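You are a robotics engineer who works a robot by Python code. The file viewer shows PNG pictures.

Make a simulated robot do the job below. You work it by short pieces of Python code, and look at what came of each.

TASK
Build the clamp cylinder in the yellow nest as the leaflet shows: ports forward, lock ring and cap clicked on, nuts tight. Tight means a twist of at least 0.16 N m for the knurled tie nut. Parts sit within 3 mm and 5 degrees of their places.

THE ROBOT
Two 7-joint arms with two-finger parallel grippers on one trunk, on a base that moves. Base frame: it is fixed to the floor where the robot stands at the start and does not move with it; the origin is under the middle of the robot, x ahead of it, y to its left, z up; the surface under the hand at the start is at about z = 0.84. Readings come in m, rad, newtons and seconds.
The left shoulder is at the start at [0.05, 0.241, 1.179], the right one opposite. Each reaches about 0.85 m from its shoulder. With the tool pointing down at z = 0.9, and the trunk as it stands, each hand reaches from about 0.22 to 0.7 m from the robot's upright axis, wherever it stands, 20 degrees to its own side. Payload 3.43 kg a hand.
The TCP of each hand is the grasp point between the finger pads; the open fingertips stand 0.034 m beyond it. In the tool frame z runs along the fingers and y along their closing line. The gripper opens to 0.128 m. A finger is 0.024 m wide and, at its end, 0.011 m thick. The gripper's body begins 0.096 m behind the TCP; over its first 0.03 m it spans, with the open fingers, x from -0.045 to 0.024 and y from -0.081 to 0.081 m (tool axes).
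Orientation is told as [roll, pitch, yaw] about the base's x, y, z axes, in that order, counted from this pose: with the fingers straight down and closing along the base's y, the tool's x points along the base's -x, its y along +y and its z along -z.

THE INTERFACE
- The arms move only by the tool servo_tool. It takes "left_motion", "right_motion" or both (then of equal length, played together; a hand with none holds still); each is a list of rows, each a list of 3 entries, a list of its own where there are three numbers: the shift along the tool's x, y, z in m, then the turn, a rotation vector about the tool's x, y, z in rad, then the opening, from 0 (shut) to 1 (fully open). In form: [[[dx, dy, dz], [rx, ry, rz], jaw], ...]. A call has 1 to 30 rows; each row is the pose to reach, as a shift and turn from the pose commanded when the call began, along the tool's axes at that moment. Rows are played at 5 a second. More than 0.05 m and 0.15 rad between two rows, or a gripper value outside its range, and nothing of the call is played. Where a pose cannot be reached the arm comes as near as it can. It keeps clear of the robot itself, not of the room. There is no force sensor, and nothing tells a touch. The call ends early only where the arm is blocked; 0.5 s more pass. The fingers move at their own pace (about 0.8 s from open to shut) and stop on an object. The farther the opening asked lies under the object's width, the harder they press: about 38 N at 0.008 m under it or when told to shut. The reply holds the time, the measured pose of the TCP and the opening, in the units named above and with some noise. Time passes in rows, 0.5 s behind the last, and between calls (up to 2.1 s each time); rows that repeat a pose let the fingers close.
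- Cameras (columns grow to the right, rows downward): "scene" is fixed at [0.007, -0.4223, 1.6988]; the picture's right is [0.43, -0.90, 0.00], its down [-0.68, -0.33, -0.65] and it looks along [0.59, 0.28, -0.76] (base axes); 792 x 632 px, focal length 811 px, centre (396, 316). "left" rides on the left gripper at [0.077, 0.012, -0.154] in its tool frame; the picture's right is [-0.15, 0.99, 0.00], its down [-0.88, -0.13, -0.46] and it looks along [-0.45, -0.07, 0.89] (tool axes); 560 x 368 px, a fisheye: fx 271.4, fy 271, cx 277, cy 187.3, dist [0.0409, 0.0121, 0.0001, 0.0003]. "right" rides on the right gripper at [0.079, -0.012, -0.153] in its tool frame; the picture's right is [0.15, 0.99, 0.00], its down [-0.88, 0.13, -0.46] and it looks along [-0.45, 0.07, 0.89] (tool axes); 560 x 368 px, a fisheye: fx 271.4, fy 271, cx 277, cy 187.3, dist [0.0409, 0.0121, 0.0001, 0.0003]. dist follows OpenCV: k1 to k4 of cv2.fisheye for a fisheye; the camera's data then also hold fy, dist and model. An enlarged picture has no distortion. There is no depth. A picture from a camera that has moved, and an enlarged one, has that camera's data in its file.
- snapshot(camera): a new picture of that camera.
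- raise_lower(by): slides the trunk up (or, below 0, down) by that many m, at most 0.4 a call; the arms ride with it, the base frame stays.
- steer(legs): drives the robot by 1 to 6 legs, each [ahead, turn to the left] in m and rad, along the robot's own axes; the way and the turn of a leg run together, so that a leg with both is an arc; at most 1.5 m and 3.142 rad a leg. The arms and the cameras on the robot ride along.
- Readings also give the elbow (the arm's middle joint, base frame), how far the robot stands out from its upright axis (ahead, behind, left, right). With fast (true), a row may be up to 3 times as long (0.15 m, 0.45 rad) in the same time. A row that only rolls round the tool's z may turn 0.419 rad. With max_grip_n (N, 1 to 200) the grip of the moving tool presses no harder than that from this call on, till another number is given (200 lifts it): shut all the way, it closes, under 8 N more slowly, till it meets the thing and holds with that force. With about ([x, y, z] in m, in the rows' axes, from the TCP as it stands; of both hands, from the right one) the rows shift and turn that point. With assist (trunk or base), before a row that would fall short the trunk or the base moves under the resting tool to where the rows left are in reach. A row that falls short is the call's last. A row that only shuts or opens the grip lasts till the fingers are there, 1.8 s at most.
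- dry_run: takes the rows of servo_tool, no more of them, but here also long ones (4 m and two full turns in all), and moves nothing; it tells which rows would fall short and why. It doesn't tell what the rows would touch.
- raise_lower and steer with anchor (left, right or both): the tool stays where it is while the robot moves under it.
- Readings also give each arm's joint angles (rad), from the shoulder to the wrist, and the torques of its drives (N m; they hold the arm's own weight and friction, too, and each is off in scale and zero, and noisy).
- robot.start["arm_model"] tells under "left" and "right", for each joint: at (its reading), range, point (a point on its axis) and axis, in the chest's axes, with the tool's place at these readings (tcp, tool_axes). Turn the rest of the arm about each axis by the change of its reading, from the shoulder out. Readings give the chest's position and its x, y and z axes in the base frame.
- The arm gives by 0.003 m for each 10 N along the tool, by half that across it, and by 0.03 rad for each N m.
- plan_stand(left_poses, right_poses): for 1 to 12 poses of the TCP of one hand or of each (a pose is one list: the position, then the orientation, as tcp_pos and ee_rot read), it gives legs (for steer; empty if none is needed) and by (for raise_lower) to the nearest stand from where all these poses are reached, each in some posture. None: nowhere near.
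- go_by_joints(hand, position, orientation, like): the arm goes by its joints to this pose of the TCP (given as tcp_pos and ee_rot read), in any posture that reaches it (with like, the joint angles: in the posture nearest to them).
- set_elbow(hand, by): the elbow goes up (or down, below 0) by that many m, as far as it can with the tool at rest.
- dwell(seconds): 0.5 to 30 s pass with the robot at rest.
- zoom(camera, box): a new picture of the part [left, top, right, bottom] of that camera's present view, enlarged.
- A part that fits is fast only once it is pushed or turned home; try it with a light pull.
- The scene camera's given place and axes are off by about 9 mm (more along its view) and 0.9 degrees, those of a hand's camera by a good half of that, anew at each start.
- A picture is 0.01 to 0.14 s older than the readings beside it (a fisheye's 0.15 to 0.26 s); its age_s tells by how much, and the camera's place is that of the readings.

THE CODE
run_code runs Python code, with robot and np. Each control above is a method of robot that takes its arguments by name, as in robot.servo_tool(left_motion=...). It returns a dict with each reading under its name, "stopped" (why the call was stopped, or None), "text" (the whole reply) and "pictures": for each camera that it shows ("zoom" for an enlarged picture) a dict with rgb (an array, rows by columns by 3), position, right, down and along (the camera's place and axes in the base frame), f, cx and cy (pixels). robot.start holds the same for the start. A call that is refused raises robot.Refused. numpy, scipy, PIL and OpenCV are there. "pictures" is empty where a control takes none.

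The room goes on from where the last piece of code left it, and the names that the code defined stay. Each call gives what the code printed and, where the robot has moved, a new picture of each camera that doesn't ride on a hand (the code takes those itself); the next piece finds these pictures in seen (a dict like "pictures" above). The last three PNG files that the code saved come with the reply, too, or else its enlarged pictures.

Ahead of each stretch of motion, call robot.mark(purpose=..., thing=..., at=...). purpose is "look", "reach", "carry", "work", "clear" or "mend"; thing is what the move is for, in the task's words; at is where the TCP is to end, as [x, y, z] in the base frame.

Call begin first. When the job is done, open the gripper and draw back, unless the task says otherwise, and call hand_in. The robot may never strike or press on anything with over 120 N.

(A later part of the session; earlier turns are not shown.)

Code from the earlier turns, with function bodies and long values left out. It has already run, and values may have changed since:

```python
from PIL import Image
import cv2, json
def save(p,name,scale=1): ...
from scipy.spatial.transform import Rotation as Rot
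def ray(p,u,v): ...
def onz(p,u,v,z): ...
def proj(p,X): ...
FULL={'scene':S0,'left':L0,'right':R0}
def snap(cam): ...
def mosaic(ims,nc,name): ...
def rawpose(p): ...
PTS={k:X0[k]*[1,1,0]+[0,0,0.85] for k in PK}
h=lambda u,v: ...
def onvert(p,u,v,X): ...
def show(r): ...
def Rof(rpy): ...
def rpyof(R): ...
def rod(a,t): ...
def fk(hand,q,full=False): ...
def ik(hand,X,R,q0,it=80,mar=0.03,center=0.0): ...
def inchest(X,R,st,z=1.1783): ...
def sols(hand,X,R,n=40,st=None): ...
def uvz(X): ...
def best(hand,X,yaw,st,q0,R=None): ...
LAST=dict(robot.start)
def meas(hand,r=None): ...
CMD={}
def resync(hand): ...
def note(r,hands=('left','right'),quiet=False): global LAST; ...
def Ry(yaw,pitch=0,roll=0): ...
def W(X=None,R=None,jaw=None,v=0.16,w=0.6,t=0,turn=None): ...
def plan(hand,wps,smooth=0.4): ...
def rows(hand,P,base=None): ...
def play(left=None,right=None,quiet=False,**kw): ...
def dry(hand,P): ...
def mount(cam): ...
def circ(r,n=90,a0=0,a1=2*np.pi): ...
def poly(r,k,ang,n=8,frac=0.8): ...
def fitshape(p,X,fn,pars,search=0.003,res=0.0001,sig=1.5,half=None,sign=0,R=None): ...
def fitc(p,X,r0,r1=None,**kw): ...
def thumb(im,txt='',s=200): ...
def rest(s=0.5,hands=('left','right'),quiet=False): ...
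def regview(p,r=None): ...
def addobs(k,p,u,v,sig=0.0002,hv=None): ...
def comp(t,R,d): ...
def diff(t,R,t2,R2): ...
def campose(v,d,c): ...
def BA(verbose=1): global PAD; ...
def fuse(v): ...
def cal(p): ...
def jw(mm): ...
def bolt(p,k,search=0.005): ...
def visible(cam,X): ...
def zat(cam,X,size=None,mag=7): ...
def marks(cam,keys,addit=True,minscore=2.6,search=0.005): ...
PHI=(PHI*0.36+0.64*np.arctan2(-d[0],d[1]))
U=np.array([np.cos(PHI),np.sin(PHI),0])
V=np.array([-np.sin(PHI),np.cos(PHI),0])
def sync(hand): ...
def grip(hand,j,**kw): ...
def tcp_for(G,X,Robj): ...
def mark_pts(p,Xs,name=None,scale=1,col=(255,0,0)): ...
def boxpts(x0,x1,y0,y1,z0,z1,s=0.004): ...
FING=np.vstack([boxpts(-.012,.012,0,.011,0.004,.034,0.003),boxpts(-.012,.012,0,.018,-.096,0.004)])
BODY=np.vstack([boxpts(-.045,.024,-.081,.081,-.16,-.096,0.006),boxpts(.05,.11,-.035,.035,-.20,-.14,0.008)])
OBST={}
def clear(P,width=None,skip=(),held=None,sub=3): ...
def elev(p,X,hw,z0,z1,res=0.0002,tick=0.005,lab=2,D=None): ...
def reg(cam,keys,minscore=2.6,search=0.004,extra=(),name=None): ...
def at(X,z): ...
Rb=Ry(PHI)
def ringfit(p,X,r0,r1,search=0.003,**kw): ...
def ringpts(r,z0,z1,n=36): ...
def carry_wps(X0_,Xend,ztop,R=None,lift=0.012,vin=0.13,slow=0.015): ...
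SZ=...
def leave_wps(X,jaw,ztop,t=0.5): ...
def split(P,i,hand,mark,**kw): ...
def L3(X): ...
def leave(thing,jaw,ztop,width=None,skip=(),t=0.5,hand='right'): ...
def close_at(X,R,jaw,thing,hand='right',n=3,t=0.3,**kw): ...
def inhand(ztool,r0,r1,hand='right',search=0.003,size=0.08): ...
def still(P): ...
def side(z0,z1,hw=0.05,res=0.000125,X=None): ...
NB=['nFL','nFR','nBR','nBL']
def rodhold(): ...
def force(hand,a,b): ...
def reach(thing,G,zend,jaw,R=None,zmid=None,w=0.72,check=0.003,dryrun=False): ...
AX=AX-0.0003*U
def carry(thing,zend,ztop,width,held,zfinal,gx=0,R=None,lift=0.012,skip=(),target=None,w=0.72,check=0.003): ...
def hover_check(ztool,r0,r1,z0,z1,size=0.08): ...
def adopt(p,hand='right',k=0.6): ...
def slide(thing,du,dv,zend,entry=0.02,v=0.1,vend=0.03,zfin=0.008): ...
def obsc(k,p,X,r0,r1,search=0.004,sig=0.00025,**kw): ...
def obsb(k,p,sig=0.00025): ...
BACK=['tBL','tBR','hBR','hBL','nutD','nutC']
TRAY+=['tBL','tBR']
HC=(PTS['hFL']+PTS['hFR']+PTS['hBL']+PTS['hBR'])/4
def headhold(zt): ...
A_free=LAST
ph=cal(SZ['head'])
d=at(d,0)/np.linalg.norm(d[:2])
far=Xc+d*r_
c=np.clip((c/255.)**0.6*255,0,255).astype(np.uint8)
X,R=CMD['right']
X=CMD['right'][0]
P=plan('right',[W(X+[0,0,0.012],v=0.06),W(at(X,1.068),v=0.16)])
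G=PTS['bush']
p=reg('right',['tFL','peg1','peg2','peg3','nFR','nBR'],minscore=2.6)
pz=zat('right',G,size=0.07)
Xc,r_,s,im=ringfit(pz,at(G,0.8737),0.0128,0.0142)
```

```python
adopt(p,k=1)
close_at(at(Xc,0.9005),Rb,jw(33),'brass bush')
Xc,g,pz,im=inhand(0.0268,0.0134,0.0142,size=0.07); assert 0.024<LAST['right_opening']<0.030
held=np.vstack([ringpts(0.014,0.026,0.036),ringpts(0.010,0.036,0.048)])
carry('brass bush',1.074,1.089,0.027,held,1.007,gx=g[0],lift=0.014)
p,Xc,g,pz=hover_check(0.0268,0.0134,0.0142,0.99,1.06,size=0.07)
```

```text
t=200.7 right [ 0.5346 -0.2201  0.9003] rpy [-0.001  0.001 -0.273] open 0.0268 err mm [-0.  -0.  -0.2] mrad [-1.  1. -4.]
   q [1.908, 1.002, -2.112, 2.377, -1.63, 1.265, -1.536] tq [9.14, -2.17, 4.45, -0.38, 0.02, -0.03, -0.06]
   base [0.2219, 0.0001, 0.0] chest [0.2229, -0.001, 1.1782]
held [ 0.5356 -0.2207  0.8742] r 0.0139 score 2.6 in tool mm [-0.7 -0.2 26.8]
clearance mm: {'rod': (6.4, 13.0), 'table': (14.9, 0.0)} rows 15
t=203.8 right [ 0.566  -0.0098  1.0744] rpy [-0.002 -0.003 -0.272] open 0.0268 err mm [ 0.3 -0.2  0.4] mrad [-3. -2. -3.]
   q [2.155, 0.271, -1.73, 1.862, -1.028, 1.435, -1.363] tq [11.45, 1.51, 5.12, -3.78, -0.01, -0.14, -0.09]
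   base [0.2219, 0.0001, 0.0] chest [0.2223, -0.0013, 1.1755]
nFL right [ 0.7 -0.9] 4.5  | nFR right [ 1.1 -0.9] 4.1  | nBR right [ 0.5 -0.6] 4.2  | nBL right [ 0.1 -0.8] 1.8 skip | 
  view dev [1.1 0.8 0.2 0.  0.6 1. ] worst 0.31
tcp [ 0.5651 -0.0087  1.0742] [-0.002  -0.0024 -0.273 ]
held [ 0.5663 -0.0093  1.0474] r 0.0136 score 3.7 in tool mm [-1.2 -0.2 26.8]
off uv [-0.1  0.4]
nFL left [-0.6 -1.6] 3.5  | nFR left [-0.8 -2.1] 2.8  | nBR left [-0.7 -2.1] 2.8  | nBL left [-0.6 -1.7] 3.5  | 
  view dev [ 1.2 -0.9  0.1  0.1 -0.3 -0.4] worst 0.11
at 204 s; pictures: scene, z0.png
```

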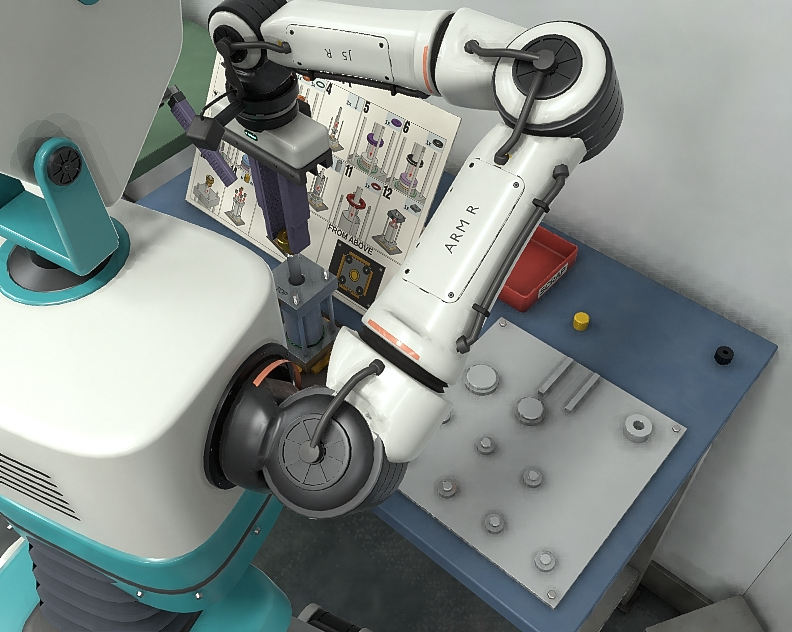

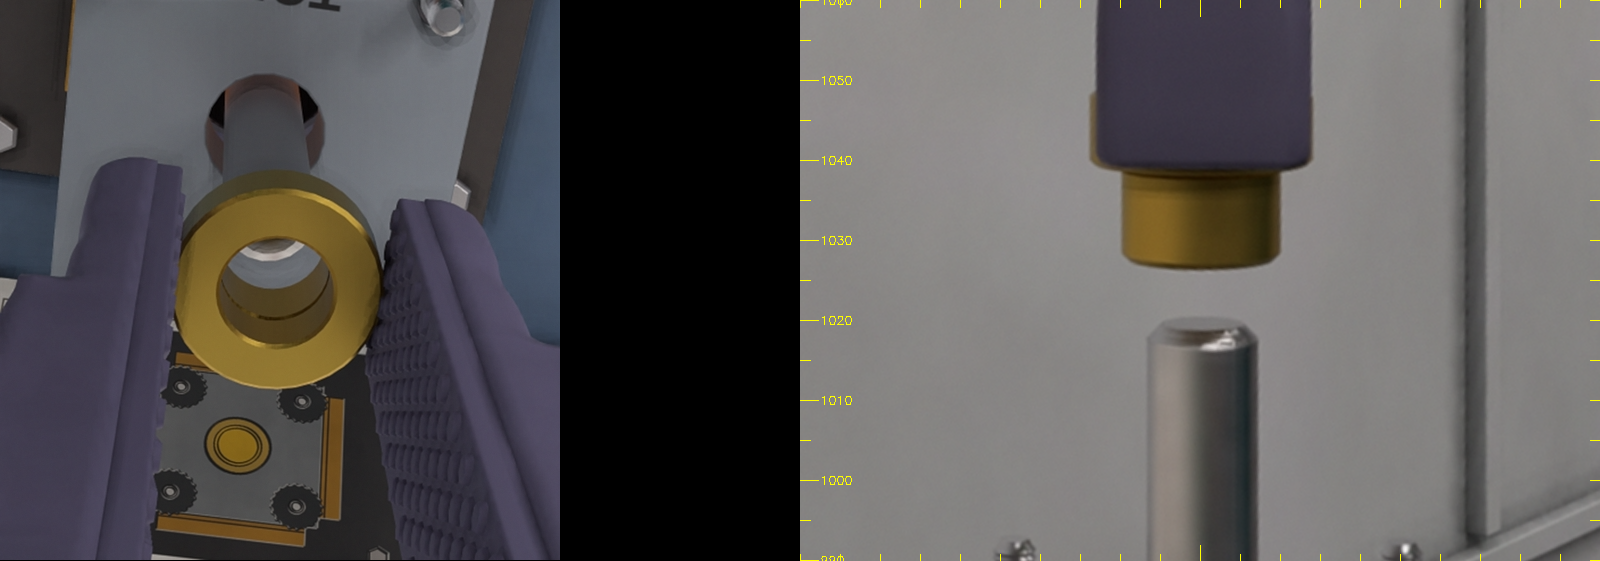

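```python
adopt(p,k=1); slide('brass bush',0.0,-0.0003,1.0055,entry=0.02,v=0.06,vend=0.015,zfin=0.016)
p,Xc,g,pz=hover_check(0.0268,0.0134,0.0142,0.95,1.02,size=0.07)
```

```text
t=207.1 right [ 0.5645 -0.0102  1.0078] rpy [-0.001 -0.003 -0.272] open 0.0268 err mm [-0.6 -1.2  2.3] mrad [ 1. -1.  1.]
   q [2.065, 0.253, -1.829, 1.937, -1.159, 1.3, -1.304] tq [9.98, 1.03, 4.09, -2.31, -0.01, -0.23, -0.07]
   base [0.2218, 0.0, 0.0] chest [0.2219, -0.0015, 1.1757]
force [-0.4  0.3 -4.9]
nFL right [-0.4 -0.5] 4.6  | nFR right [-0.3 -1. ] 4.0  | nBR right [-0.6 -0.8] 4.5  | nBL right [3.6 3.5] 1.1 skip | 
  view dev [-0.5  0.8  0.4 -1.  -0.4  0.4] worst 0.26
tcp [ 0.5652 -0.0095  1.0074] [-0.     -0.0034 -0.2724]
held [ 0.5663 -0.0099  0.9806] r 0.0134 score 2.8 in tool mm [-1.  -0.1 26.8]
off uv [-0.  -0.2]
nFL left [-0.7 -2. ] 3.3  | nFR left [-0.8 -2.1] 2.9  | nBR left [-0.8 -2.2] 2.7  | nBL left [-0.6 -1.8] 3.5  | 
  view dev [ 1.3 -0.9 -0.  -0.1 -0.2 -0.3] worst 0.17
at 207 s; pictures: scene, z0.png
```

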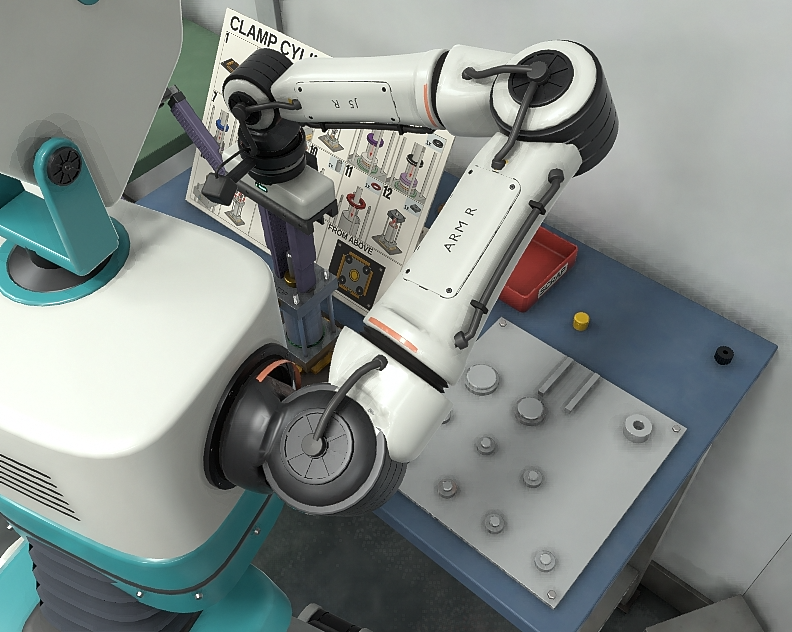

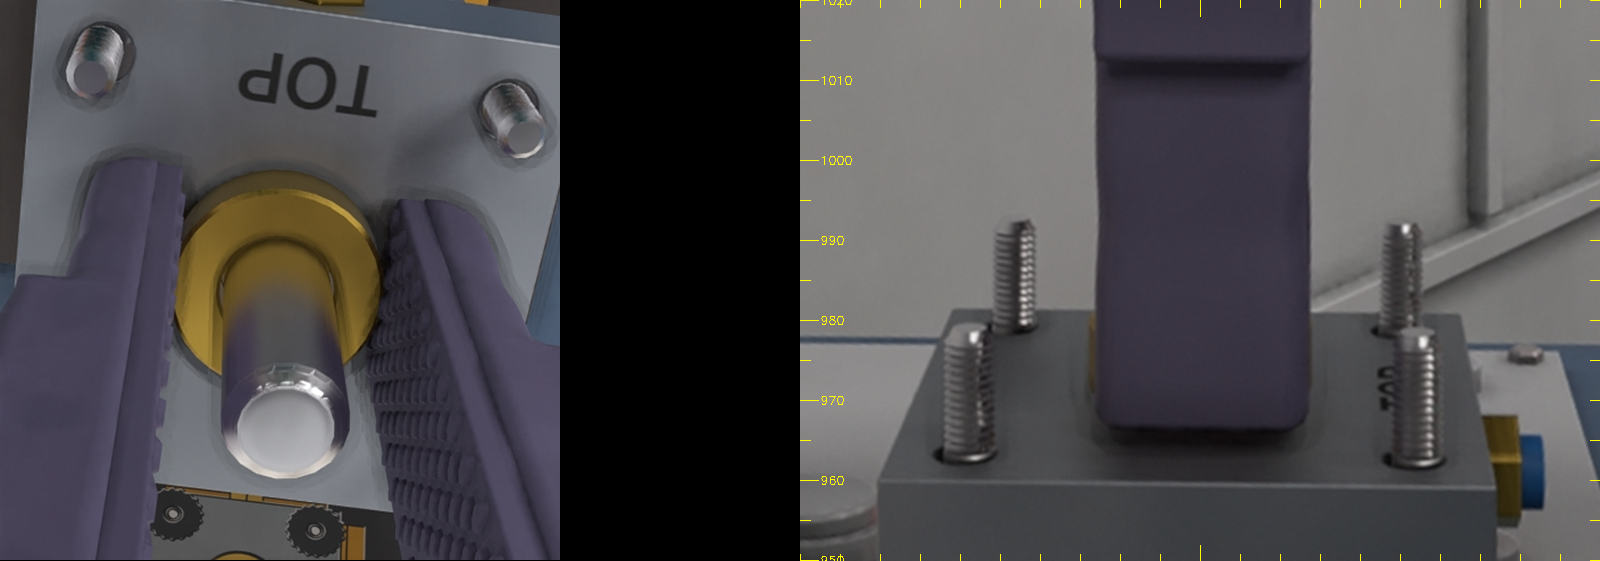

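```python
leave('brass bush',jw(36),1.068,skip=('rod','tube'))
OBST['collar']=(AX[0],AX[1],0.014,0.9807)
Sc=cal(snap('scene')); b=onz(Sc,388,328,0.84); d=ray(Sc,461,117); o=Sc['position']; print('leaflet BR',uvz(b),'top',uvz(o+d*((b-o)@V)/(d@V)),'nutC',uvz(PTS['nutC']))
p=reg('right',['nFL','nFR','nBR','tFL','tBL']); 
PTS.setdefault('nutB',np.array([0.541,0.105,0.859])); 
for k in('nutA','nutB'):
    q=zat('right',PTS[k]); Xc,r_,s,im=ringfit(q,at(PTS[k],0.859),0.0031,0.0035,search=0.006); print(k,Xc,r_,s)
reg('left',NB,minscore=2.4); e1=side(0.95,1.02)
e2=elev(zat('scene',PTS['nutD'],mag=10),PTS['nutD'],0.025,0.825,0.875,res=0.0001)
save(FULL['right'],'r.png',2); mosaic([e1,e2],2,'z0.png')
```

```text
clearance mm: {'tie-1-1': (9.1, 2.7), 'tie-1+1': (9.6, 2.7), 'tie+1-1': (12.9, 2.7), 'tie+1+1': (12.4, 2.7)} rows 8
t=209.2 right [ 0.5637 -0.0108  1.0684] rpy [ 0.001 -0.003 -0.272] open 0.0357 err mm [-1.4 -1.8  0.4] mrad [ 3. -1.  1.]
   q [2.152, 0.274, -1.74, 1.876, -1.038, 1.417, -1.36] tq [11.93, 1.68, 5.09, -3.33, 0.04, -0.06, -0.01]
   base [0.2219, 0.0001, 0.0] chest [0.2232, -0.0008, 1.176]
leaflet BR [0.6422 0.0793 0.84  ] top [0.7867 0.0793 1.1062] nutC [0.6931 0.0088 0.859 ]
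nFL right [-1.4 -0.6] 4.5  | nFR right [-1.4 -1.4] 4.1  | nBR right [-1.4 -1.2] 4.1  | tFL right [-2.2 -2. ] 3.1  | tBL right [-1.6 -2. ] 2.5 skip | 
  view dev [-1.7  1.8  0.8 -0.4 -0.9 -0.2] worst 0.34
nutA [0.5745 0.2159 0.859 ] 0.0032999999999999995 3.1280171438759012
nutB [0.5406 0.1055 0.859 ] 0.0032999999999999995 2.9524495805381274
nFL left [-0.4 -1.4] 3.6  | nFR left [-0.5 -1.6] 2.9  | nBR left [-0.6 -1.7] 2.7  | nBL left [-0.3 -1.4] 3.5  | 
  view dev [ 1.  -1.   0.1  0.2 -0.5 -0.6] worst 0.15
at 209 s; pictures: scene, r.png, z0.png
```

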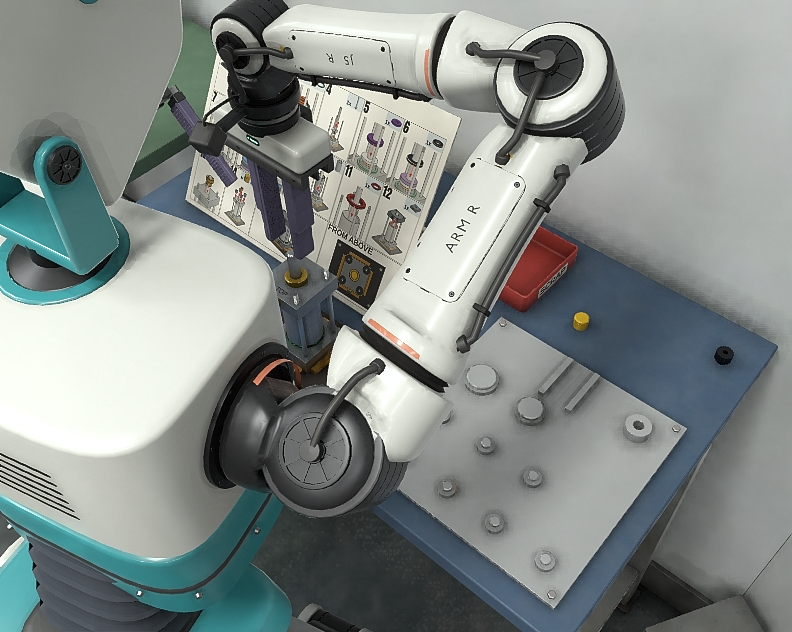

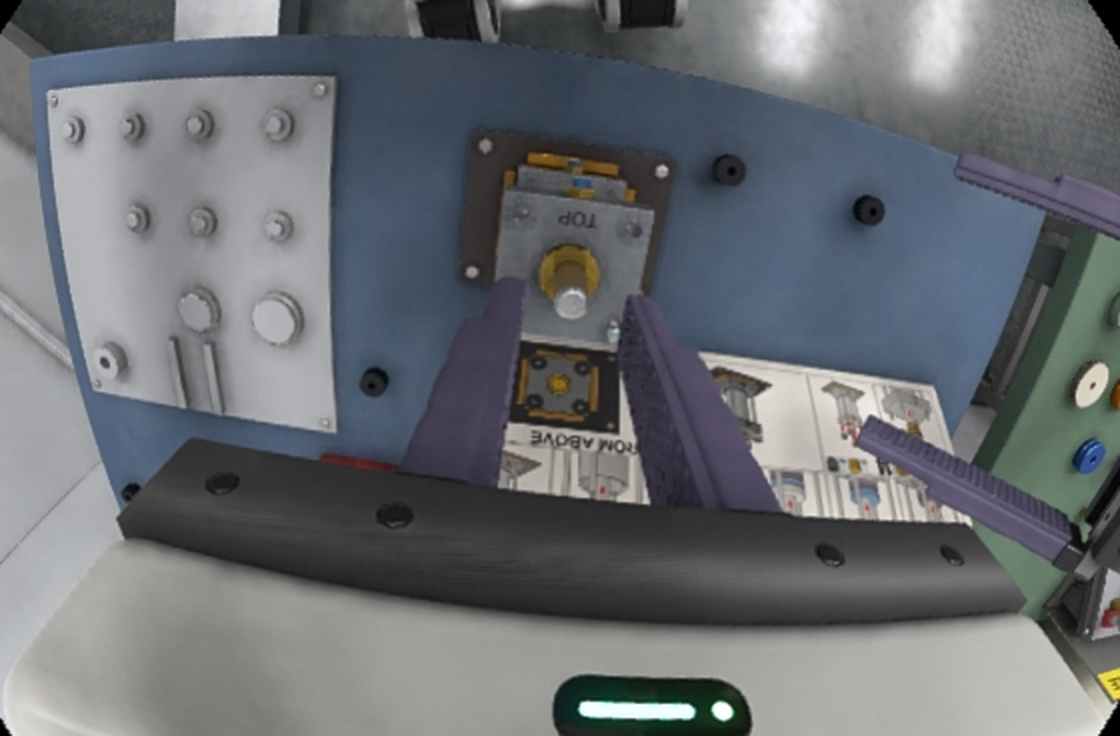

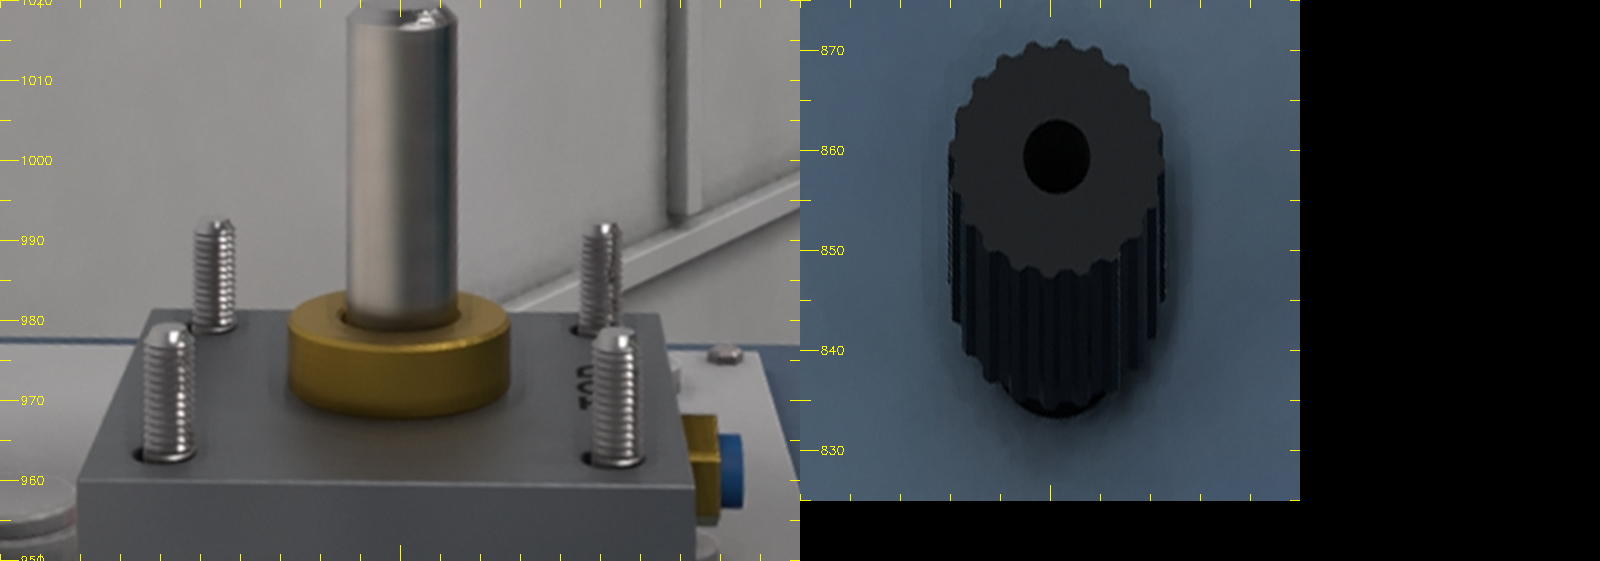

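```python
def clear(P,width=None,skip=(),held=None,sub=3):
    best={}; PP=[]
    for a,b in zip(P[:-1],P[1:]):
        for s in np.arange(sub)/sub: PP.append((a[0]+(b[0]-a[0])*s,a[1]@Rot.from_rotvec(Rot.from_matrix(a[1].T@b[1]).as_rotvec()*s).as_matrix(),a[2]+(b[2]-a[2])*s))
    for i,(X,R,j) in enumerate(PP+[P[-1]]):
        g=max(j*0.1283,width or 0)/2; f=FING+[0,g,0]; Q=np.vstack([f,f*[1,-1,1],BODY]+([held] if held is not None else []))@R.T+X
        D={k:np.hypot(np.maximum(np.hypot(Q[:,0]-x,Q[:,1]-y)-r,0),np.maximum(Q[:,2]-z,0)).min() for k,(x,y,r,z) in OBST.items() if k not in skip}
        u,v=Q@U,Q@V
        D['leaflet']=np.sqrt(np.maximum((0.640+(Q[:,2]-0.84)*0.543-u)*0.879,0)**2+np.maximum(np.maximum(0.079-v,v-0.51),0)**2+np.maximum(Q[:,2]-1.11,0)**2).min()
        D['table']=Q[:,2].min()-0.84
        for k,d in D.items():
            if d<best.get(k,(9,))[0]: best[k]=(d,i/sub)
    print('clearance mm:',{k:(round(float(d)*1000,1),round(float(i),1)) for k,(d,i) in best.items() if d<0.03},'rows',len(P))
    return min(d for k,(d,i) in best.items() if k!='table')
FING=np.vstack([boxpts(-.012,.012,0,.011,-0.010,.034,0.003),boxpts(-.0125,.0125,0,.018,-.096,-0.010)])
PTS['nutA']=np.array([0.5747,0.2158,0.859]); PTS['nutB']=np.array([0.5406,0.1055,0.859])
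G=PTS['nutC']; RC=Ry(PHI+0.78); X=CMD['right'][0]
robot.mark(purpose='reach',thing='knurled tie nut',at=L3(at(G,0.8845)))
mid=X+0.45*at(G-X,0)-0.025*V
P=still(plan('right',[W(at(mid,1.07),Ry(PHI+0.45),v=0.18,w=0.72),W(at(G,0.97),RC,jw(33),v=0.18,w=0.72),W(at(G,0.905),v=0.14),W(at(G,0.890),v=0.045)])); c=clear(P); dry('right',P); assert c>0.008
play(right=P)
p=reg('right',['tBL','nBR','nFR','tFL'],minscore=2.6); print(p['tcp'][0],rpyof(p['tcp'][1])); pz=zat('right',G,size=0.07); Xc,r_,s,im=ringfit(pz,at(G,0.859),0.0031,0.0035); print(Xc,r_,s)
mosaic([pz['rgb'],im],2,'z0.png')
```

```text
clearance mm: {'rod': (14.2, 0.3), 'leaflet': (21.5, 13.0), 'table': (16.0, 13.0)} rows 15
every row is in reach
t=212.4 right [ 0.6714 -0.1752  0.8904] rpy [-0.001  0.     0.51 ] open 0.0339 err mm [1.  0.8 0.4] mrad [-1. -0. -1.]
   q [1.745, 0.686, -1.95, 1.82, -1.504, 1.281, -2.553] tq [13.56, -0.79, 5.83, -0.76, 0.01, -0.04, -0.04]
   base [0.2219, 0.0001, 0.0] chest [0.223, -0.0005, 1.1749]
tBL right [0.3 0.5] 3.5  | nBR right [0.5 1.5] 4.0  | nFR right [0.4 1.5] 6.6  | 
  view dev [ 0.7 -1.1  0.4  0.8  0.2 -1.4] worst 0.21
[ 0.6713 -0.1765  0.89  ] [-0.0018  0.0002  0.5114]
[ 0.6703 -0.176   0.859 ] 0.0033999999999999994 3.3143309024208816
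at 212 s; pictures: scene, z0.png
```

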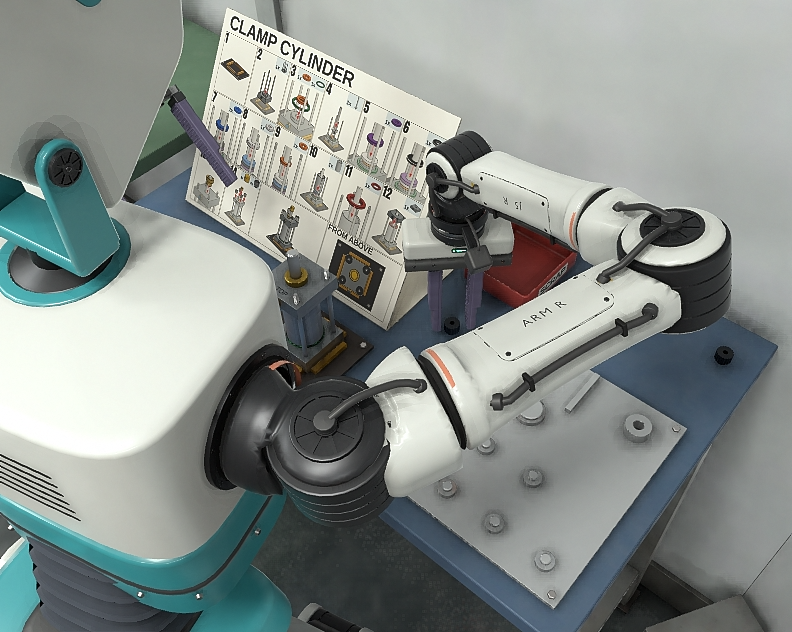

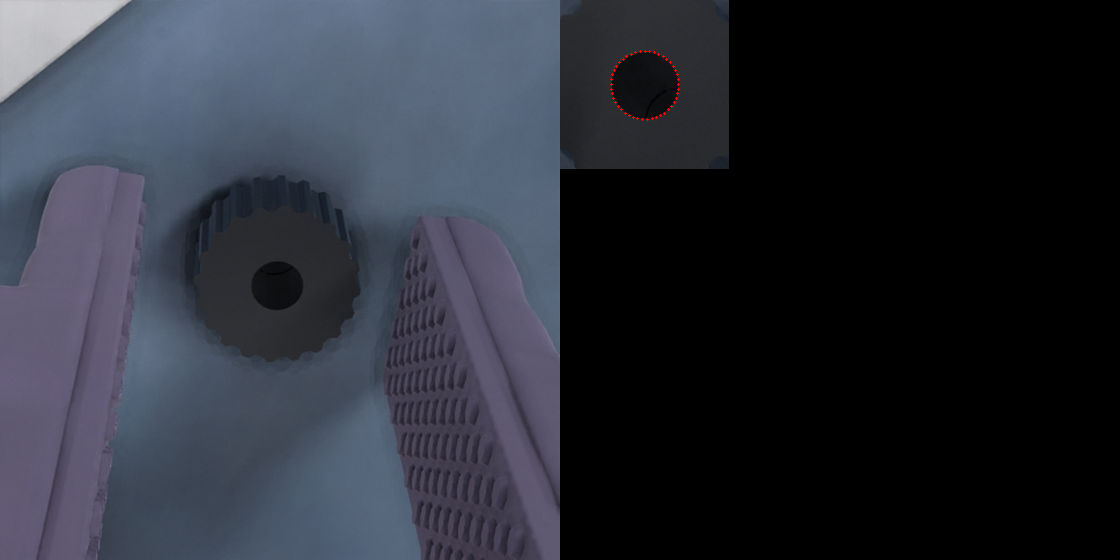

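```python
adopt(p,k=1)
close_at(at(Xc,0.885),RC,jw(27),'knurled tie nut',n=5,max_grip_n=15)
Xc,g,pz,im=inhand(0.026,0.0031,0.0035,size=0.07); assert 0.018<LAST['right_opening']<0.024
NUT=np.vstack([ringpts(0.011,0.026,0.039,24),ringpts(0.007,0.039,0.045,16)])
TR={k:PTS['T'+k]-0.0002*U for k in('FL','FR','BL','BR')}
X=CMD['right'][0]; RS=Ry(PHI+1.42); Xe=at(TR['FR'],1.0355)-RS@[g[0],g[1],0]; n=at(Xe-X,0); n/=np.linalg.norm(n)
robot.mark(purpose='carry',thing='knurled tie nut',at=L3(at(Xe,1.02)))
P=still(plan('right',[W(X+[0,0,0.012],v=0.05),W(X+[0,0,0.05]-0.005*V,v=0.16),W(at(Xe-0.075*V+0.02*U,1.05),Ry(PHI+1.25),v=0.2,w=0.7),W(at(Xe-0.004*V,1.052),RS,v=0.13),W(at(Xe,1.045),v=0.04),W(Xe,v=0.03)]))
c=clear(P,0.021,held=NUT); dry('right',P); assert c>0.003
play(right=P)
p=reg('right',NB+['nutB'],minscore=3.0,name='m0.png'); print('tcp',p['tcp'][0],rpyof(p['tcp'][1]))
Xc,g,pz,im=inhand(0.026,0.0031,0.0035,size=0.09); print('off uv',np.round(uvz(Xc-TR['FR'])[:2]*1000,1))
reg('left',NB,minscore=2.4); mosaic([pz['rgb'],side(0.96,1.02,hw=0.04,res=0.000107,X=TR['FR'])],2,'z0.png')
```

```text
t=214.7 right [ 0.6687 -0.1761  0.8855] rpy [-0.004 -0.001  0.509] open 0.0203 err mm [-1.6 -0.1  0.5] mrad [-3. -3. -2.]
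   q [1.735, 0.682, -1.953, 1.824, -1.515, 1.272, -2.545] tq [13.63, -0.59, 5.91, -1.0, 0.02, -0.05, -0.05]
   base [0.2219, 0.0001, 0.0] chest [0.223, -0.0005, 1.1749]
held [ 0.6699 -0.1763  0.8596] r 0.0034 score 3.1 in tool mm [-0.3 -0.2 26. ]
clearance mm: {'tie-1-1': (5.7, 14.0), 'rod': (11.0, 13.0), 'tube': (19.0, 14.0), 'collar': (18.9, 14.0), 'leaflet': (20.8, 0.0), 'table': (2.5, 0.0)} rows 16
every row is in reach
t=218.0 right [ 0.5338 -0.0281  1.0361] rpy [0.    0.    1.147] open 0.0203 err mm [-0.4  0.2  0.6] mrad [ 0.  0. -4.]
   q [2.005, 0.344, -1.646, 2.054, -1.173, 1.452, -2.621] tq [11.24, 0.34, 5.21, -2.58, -0.04, -0.13, -0.01]
   base [0.2219, 0.0001, 0.0] chest [0.2232, -0.0006, 1.175]
nFL right [-0.4 -3. ] 3.0  | nFR right [0.3 0.1] 4.4  | nBR right [ 0.3 -0.1] 4.5  | nBL right [-3.1  1.7] 0.6 skip | nutB right [ 1.  -0.3] 1.9 skip | 
  view dev [-0.2 -0.2 -0.9  0.3 -0.6 -0.4] worst 2.09
tcp [ 0.5341 -0.028   1.037 ] [-0.0003 -0.0006  1.1474]
held [ 0.5344 -0.0277  1.011 ] r 0.0034 score 2.3 in tool mm [-0.3 -0.2 26. ]
off uv [-0.3  0.3]
nFL left [ 0.2 -0.2] 3.3  | nFR left [0.1 0. ] 3.0  | nBR left [ 0.  -0.2] 2.9  | nBL left [ 0.1 -0.1] 3.4  | 
  view dev [ 1.2 -1.   0.2  0.2 -0.3 -0.5] worst 0.1
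at 218 s; pictures: scene, m0.png, z0.png
```

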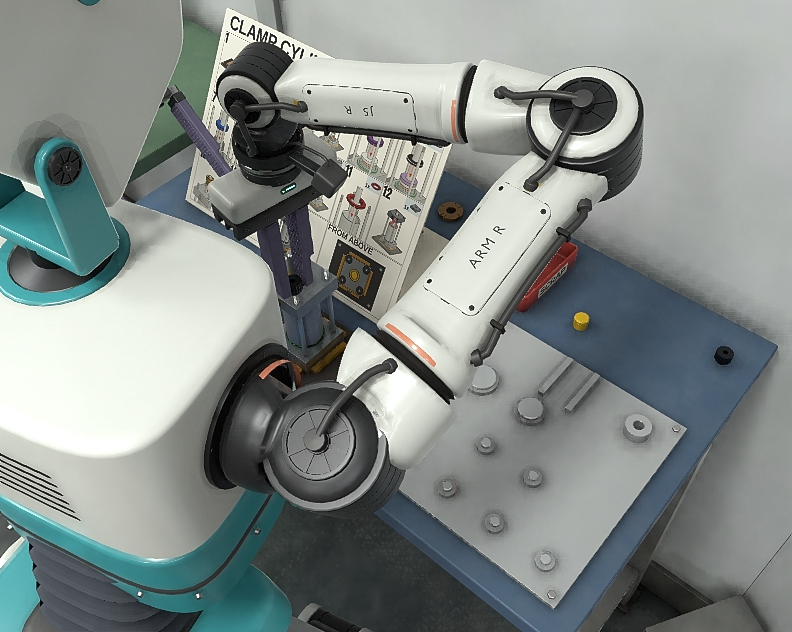

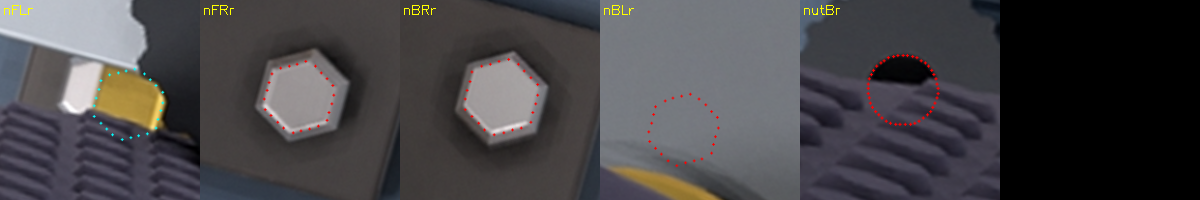

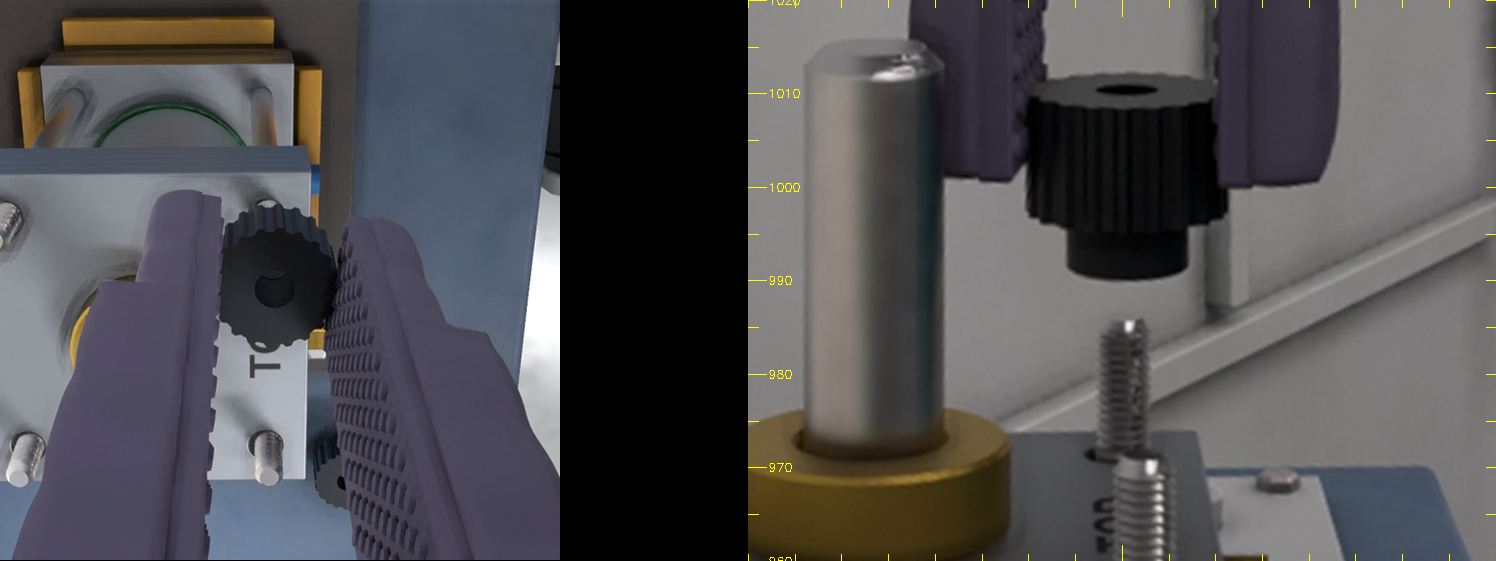

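```python
import inspect
print(LAST['text'])
print(OBST, PTS.keys(), NB, TRAY, BACK)
print(FING.min(0),FING.max(0),BODY.min(0),BODY.max(0))
```

```text
t: 218.0
left_tcp_pos: [0.5952, 0.174, 1.0306]
left_ee_rot: [0.0, -0.821, -1.84]
left_opening: 0.1265
left_joint angles: [1.525, 1.211, -1.468, 1.929, -0.808, 1.293, 1.932]
left_joint torques: [9.0, -0.6, 6.96, 0.45, 0.62, -0.23, 0.21]
left_elbow: [0.4012, 0.5236, 1.1728]
right_tcp_pos: [0.5338, -0.0281, 1.0361]
right_ee_rot: [0.0, 0.0, 1.147]
right_opening: 0.0203
right_joint angles: [2.005, 0.344, -1.646, 2.054, -1.173, 1.452, -2.621]
right_joint torques: [11.24, 0.34, 5.21, -2.58, -0.04, -0.13, -0.01]
right_elbow: [0.5441, -0.3271, 1.2986]
right joints allow a turn about the tool's z of: [6.283, -0.349]
trunk travel left (down, up): [-0.347, 0.054]
robot x, y, heading: [0.2219, 0.0001, 0.0]
stands out: [0.472, 0.28, 0.588, 0.38]
chest position: [0.2232, -0.0006, 1.175]
chest axes: [[1.0, -0.0014, 0.0], [0.0014, 1.0, 0.0], [0.0, 0.0, 1.0]]
{'tie-1-1': (np.float64(0.5347522428892418), np.float64(-0.02815449977341149), 0.003, 0.986), 'tie-1+1': (np.float64(0.5482344362426441), np.float64(0.022039579716942898), 0.003, 0.986), 'tie+1-1': (np.float64(0.5850228041848383), np.float64(-0.0416450665038925), 0.003, 0.986), 'tie+1+1': (np.float64(0.598514570923279), np.float64(0.00853570925050386), 0.003, 0.986), 'rod': (np.float64(0.5663418332497513), np.float64(-0.009726227307424732), 0.007, 1.02), 'tube': (np.float64(0.5663418332497513), np.float64(-0.009726227307424732), 0.0495, 0.9715), 'collar': (np.float64(0.5663418332497513), np.float64(-0.009726227307424732), 0.014, 0.9807)} dict_keys(['nFL', 'nFR', 'nBR', 'nBL', 'tFL', 'peg1', 'peg2', 'peg3', 'orA', 'blue', 'silver', 'green', 'red', 'bush', 'orB', 'black', 'purple', 'tFR',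 'bc1', 'bc2', 'bc3', 'bhole', 'tipFR', 'tipBR', 'nutA', 'nutD', 'hFR', 'hFL', 'hBR', 'hC', 'flange', 'bc4', 'tipFL', 'tipBL', 'k1', 'k2', 'k3', 'k4', 'boss', 'TFL', 'TFR', 'TBL', 'TBR', 'tBR', 'tBL', 'hBL', 'tubetop', 'cap', 'nutC', 'nutB']) ['nFL', 'nFR', 'nBR', 'nBL'] ['tFL', 'tFR', 'peg1', 'peg2', 'peg3', 'tBL', 'tBR'] ['tBL', 'tBR', 'hBR', 'hBL', 'nutD', 'nutC']
[-0.0125  0.     -0.096 ] [0.0125 0.018  0.034 ] [-0.045 -0.081 -0.2  ] [ 0.11   0.081 -0.096]
at 218 s; pictures: none, as the robot has not moved
```

```python
ps=cal(snap('scene')); save(ps,'s.png',1.3)
reg('left',NB,minscore=2.4)
p=reg('right',NB,minscore=3.0); print(p['tcp'][0],rpyof(p['tcp'][1]))
a=side(0.955,1.03,hw=0.05)
pz=zat('right',at(TR['FR'],0.995),size=0.09)
mosaic([a,pz['rgb']],2,'z0.png')
import os; print(sorted(os.listdir('.')))
```

```text
nFL left [ 0.1 -0.1] 3.4  | nFR left [0.  0.1] 3.0  | nBR left [-0.1 -0.1] 2.8  | nBL left [-0.1  0. ] 3.4  | 
  view dev [ 1.2 -1.   0.2  0.2 -0.3 -0.5] worst 0.11
nFL right [-0.4 -2.2] 3.2  | nFR right [0.1 0.4] 4.4  | nBR right [0.3 0.1] 4.6  | nBL right [-4.  -2.4] 0.6 skip | 
  view dev [-0.2 -0.2 -0.8  0.3 -0.6 -0.4] worst 2.01
[ 0.5341 -0.028   1.0369] [-0.0003 -0.0006  1.1474]
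['.link', '.mark', '.new', '.shown', 'l.png', 'm0.png', 'm1.png', 'now.json', 'o0.png', 'pics', 'printed.txt', 'r.png', 's.png', 'z0.png', 'z1.png', 'z2.png']
at 218 s; pictures: s.png, z0.png
```

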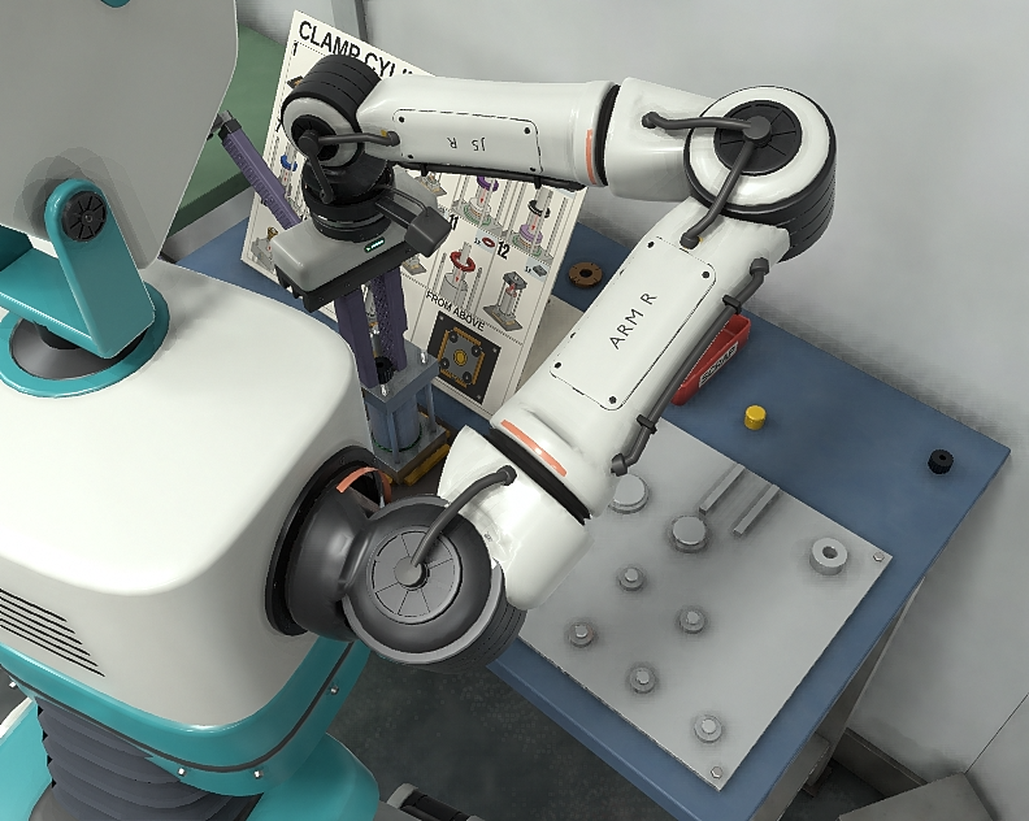

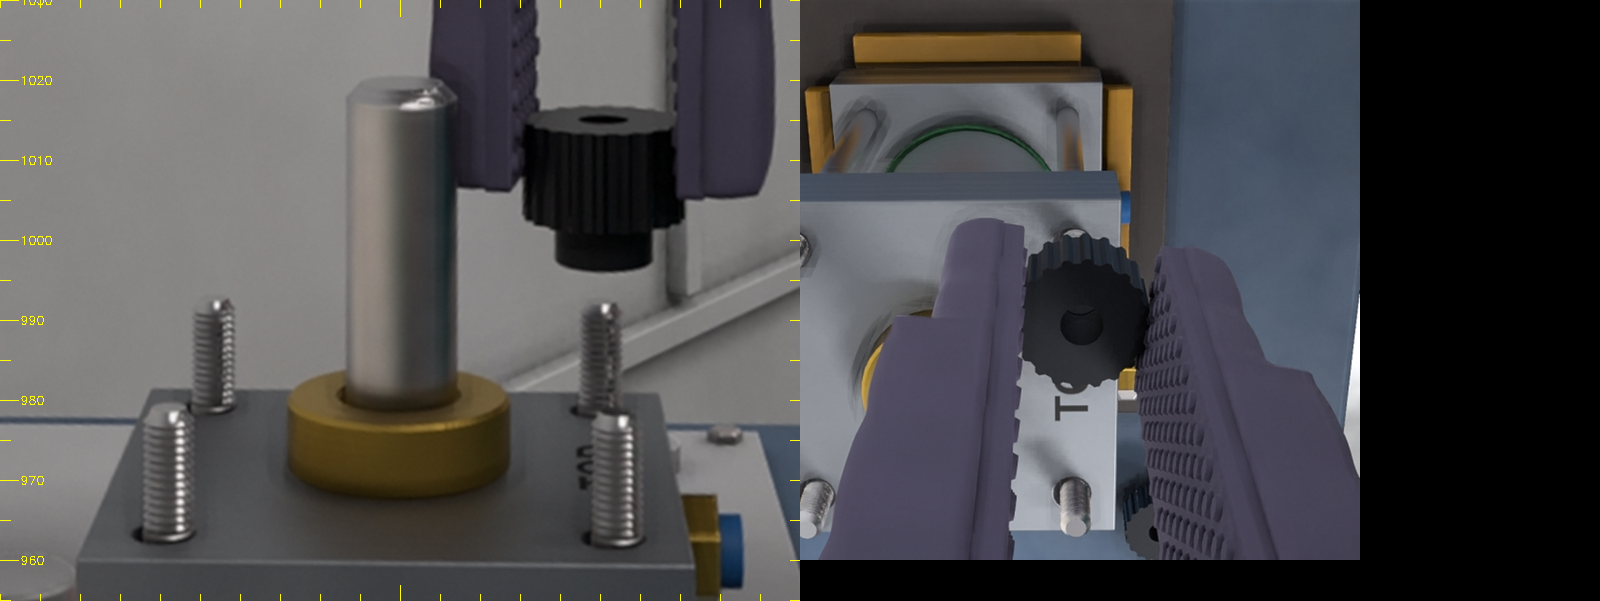

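```python
adopt(p,k=1)
print(CMD['right'][0], TR['FR'])
X=CMD['right'][0]; X1=X+0.0004*U-0.0003*V
robot.mark(purpose='carry',thing='knurled tie nut',at=L3(at(X1,1.019)))
A0=LAST
play(right=still(plan('right',[W(X1-[0,0,0.002],t=0.3),W(at(X1,1.0275),v=0.02)],smooth=0.3)))
print('force',np.round(force('right',A0,LAST),1))
reg('left',NB,minscore=2.4)
a=side(0.96,1.03,hw=0.035,res=0.0001,X=TR['FR'])
p=reg('right',['nFR','nBR'],minscore=3.0); print(p['tcp'][0],rpyof(p['tcp'][1]))
Xc,g,pz,im=inhand(0.026,0.002,0.005,size=0.07)
mosaic([a,pz['rgb']],2,'z0.png')
```

```text
[ 0.5341 -0.028   1.0369] [ 0.5346 -0.0281  0.9857]
t=219.3 right [ 0.5339 -0.0292  1.0259] rpy [-0.002 -0.001  1.147] open 0.0203 err mm [-0.5 -0.8 -1.6] mrad [-0. -2. -0.]
   q [1.988, 0.346, -1.66, 2.065, -1.199, 1.438, -2.615] tq [11.18, 0.31, 5.23, -2.53, -0.02, -0.11, -0.04]
   base [0.2219, 0.0001, 0.0] chest [0.2232, -0.0005, 1.175]
force [-0.1 -0.1 -0. ]
nFL left [-0.6 -1.6] 3.6  | nFR left [-0.7 -1.9] 2.9  | nBR left [-0.7 -2.1] 2.7  | nBL left [-0.5 -1.7] 3.4  | 
  view dev [ 1.1 -0.9  0.1  0.1 -0.3 -0.5] worst 0.13
nFR right [ 1.2 -0.7] 4.0  | nBR right [ 0.5 -0.4] 4.3  | 
  view dev [-0.7  0.2 -0.6 -0.   0.2 -0.8] worst 0.35
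[ 0.534  -0.0285  1.0265] [-0.002  -0.0008  1.1478]
held [ 0.5343 -0.0284  1.0005] r 0.0034 score 2.1 in tool mm [-0.3 -0.2 26. ]
at 219 s; pictures: scene, z0.png
```

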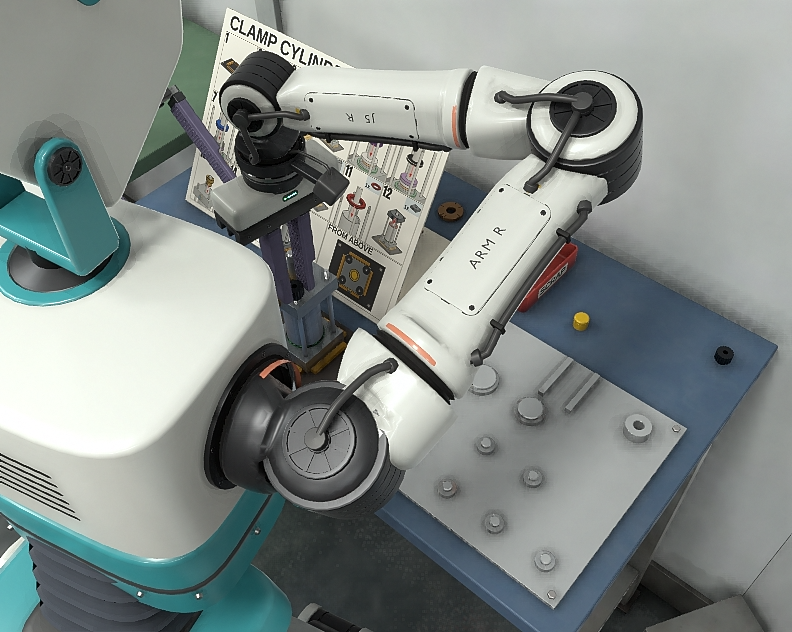

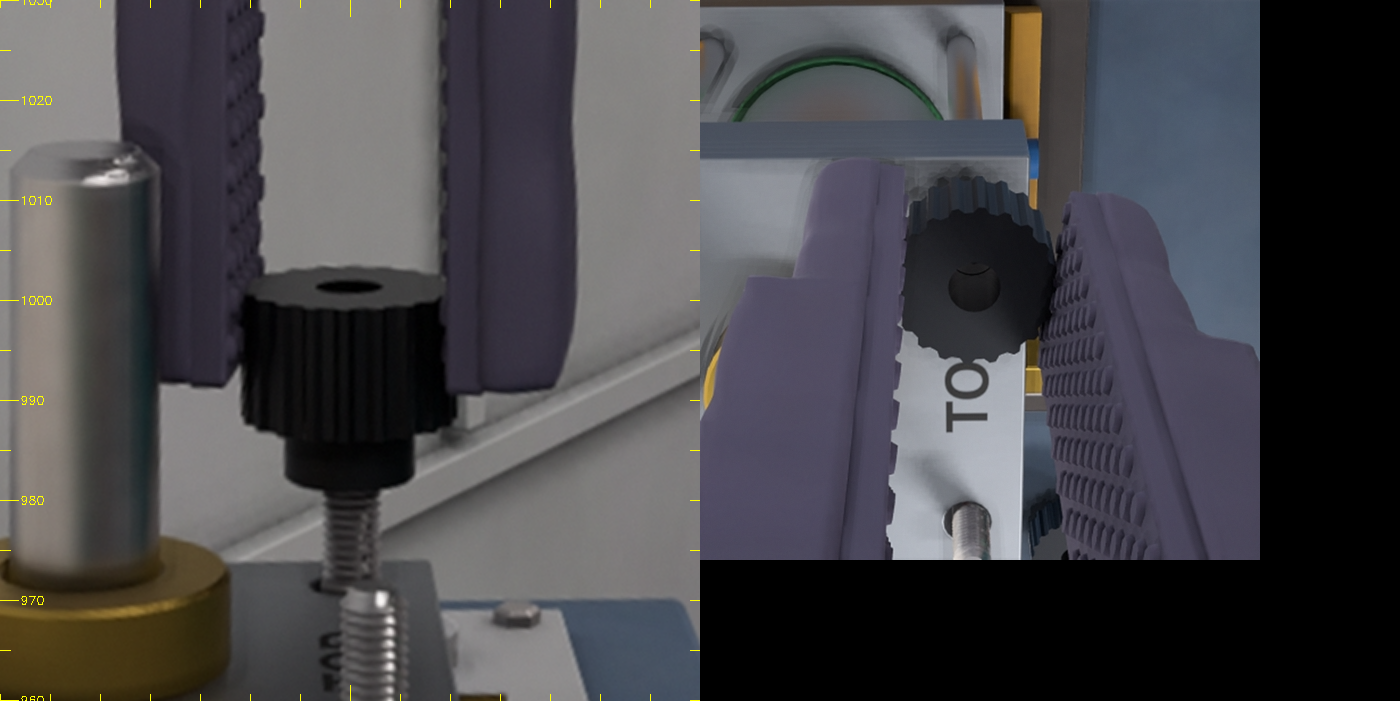

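```python
X=CMD['right'][0]; X1=X+np.array([0.0002,0.0002,0])
robot.mark(purpose='carry',thing='knurled tie nut',at=L3(at(X1,1.0195)))
play(right=still(plan('right',[W(at(X1,1.0195),v=0.015)],smooth=0.2)))
print('force',np.round(force('right',A0,LAST),1))
reg('left',NB,minscore=2.4)
a=side(0.96,1.03,hw=0.035,res=0.0001,X=TR['FR'])
p=reg('right',['nFR','nBR'],minscore=3.0); print(p['tcp'][0],rpyof(p['tcp'][1]))
Xc,g,pz,im=inhand(0.026,0.002,0.005,size=0.07)
mosaic([a,pz['rgb']],2,'z0.png')
```

```text
t=220.4 right [ 0.5333 -0.0298  1.0211] rpy [-0.002 -0.001  1.147] open 0.0203 err mm [-1.3 -1.6  1.6] mrad [-0. -2. -0.]
   q [1.977, 0.344, -1.669, 2.07, -1.213, 1.429, -2.609] tq [9.95, -0.25, 4.12, -2.09, -0.07, -0.17, -0.03]
   base [0.2219, 0.0, 0.0] chest [0.2229, -0.0006, 1.1751]
force [ 0.   0.3 -4.7]
nFL left [-0.6 -1.8] 3.4  | nFR left [-0.8 -2. ] 2.8  | nBR left [-0.7 -2.1] 2.7  | nBL left [-0.5 -1.7] 3.4  | 
  view dev [ 1.2 -1.   0.  -0.1 -0.3 -0.3] worst 0.15
nFR right [-0.  -0.8] 4.5  | nBR right [ 0.1 -1.1] 4.4  | 
  view dev [-1.   0.   0.4  0.5  0.1 -1.2] worst 0.18
[ 0.5337 -0.0288  1.0207] [-0.0025 -0.0009  1.1482]
held [ 0.5341 -0.0287  0.9947] r 0.0034 score 1.9 in tool mm [-0.3 -0.2 26. ]
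at 220 s; pictures: scene, z0.png
```

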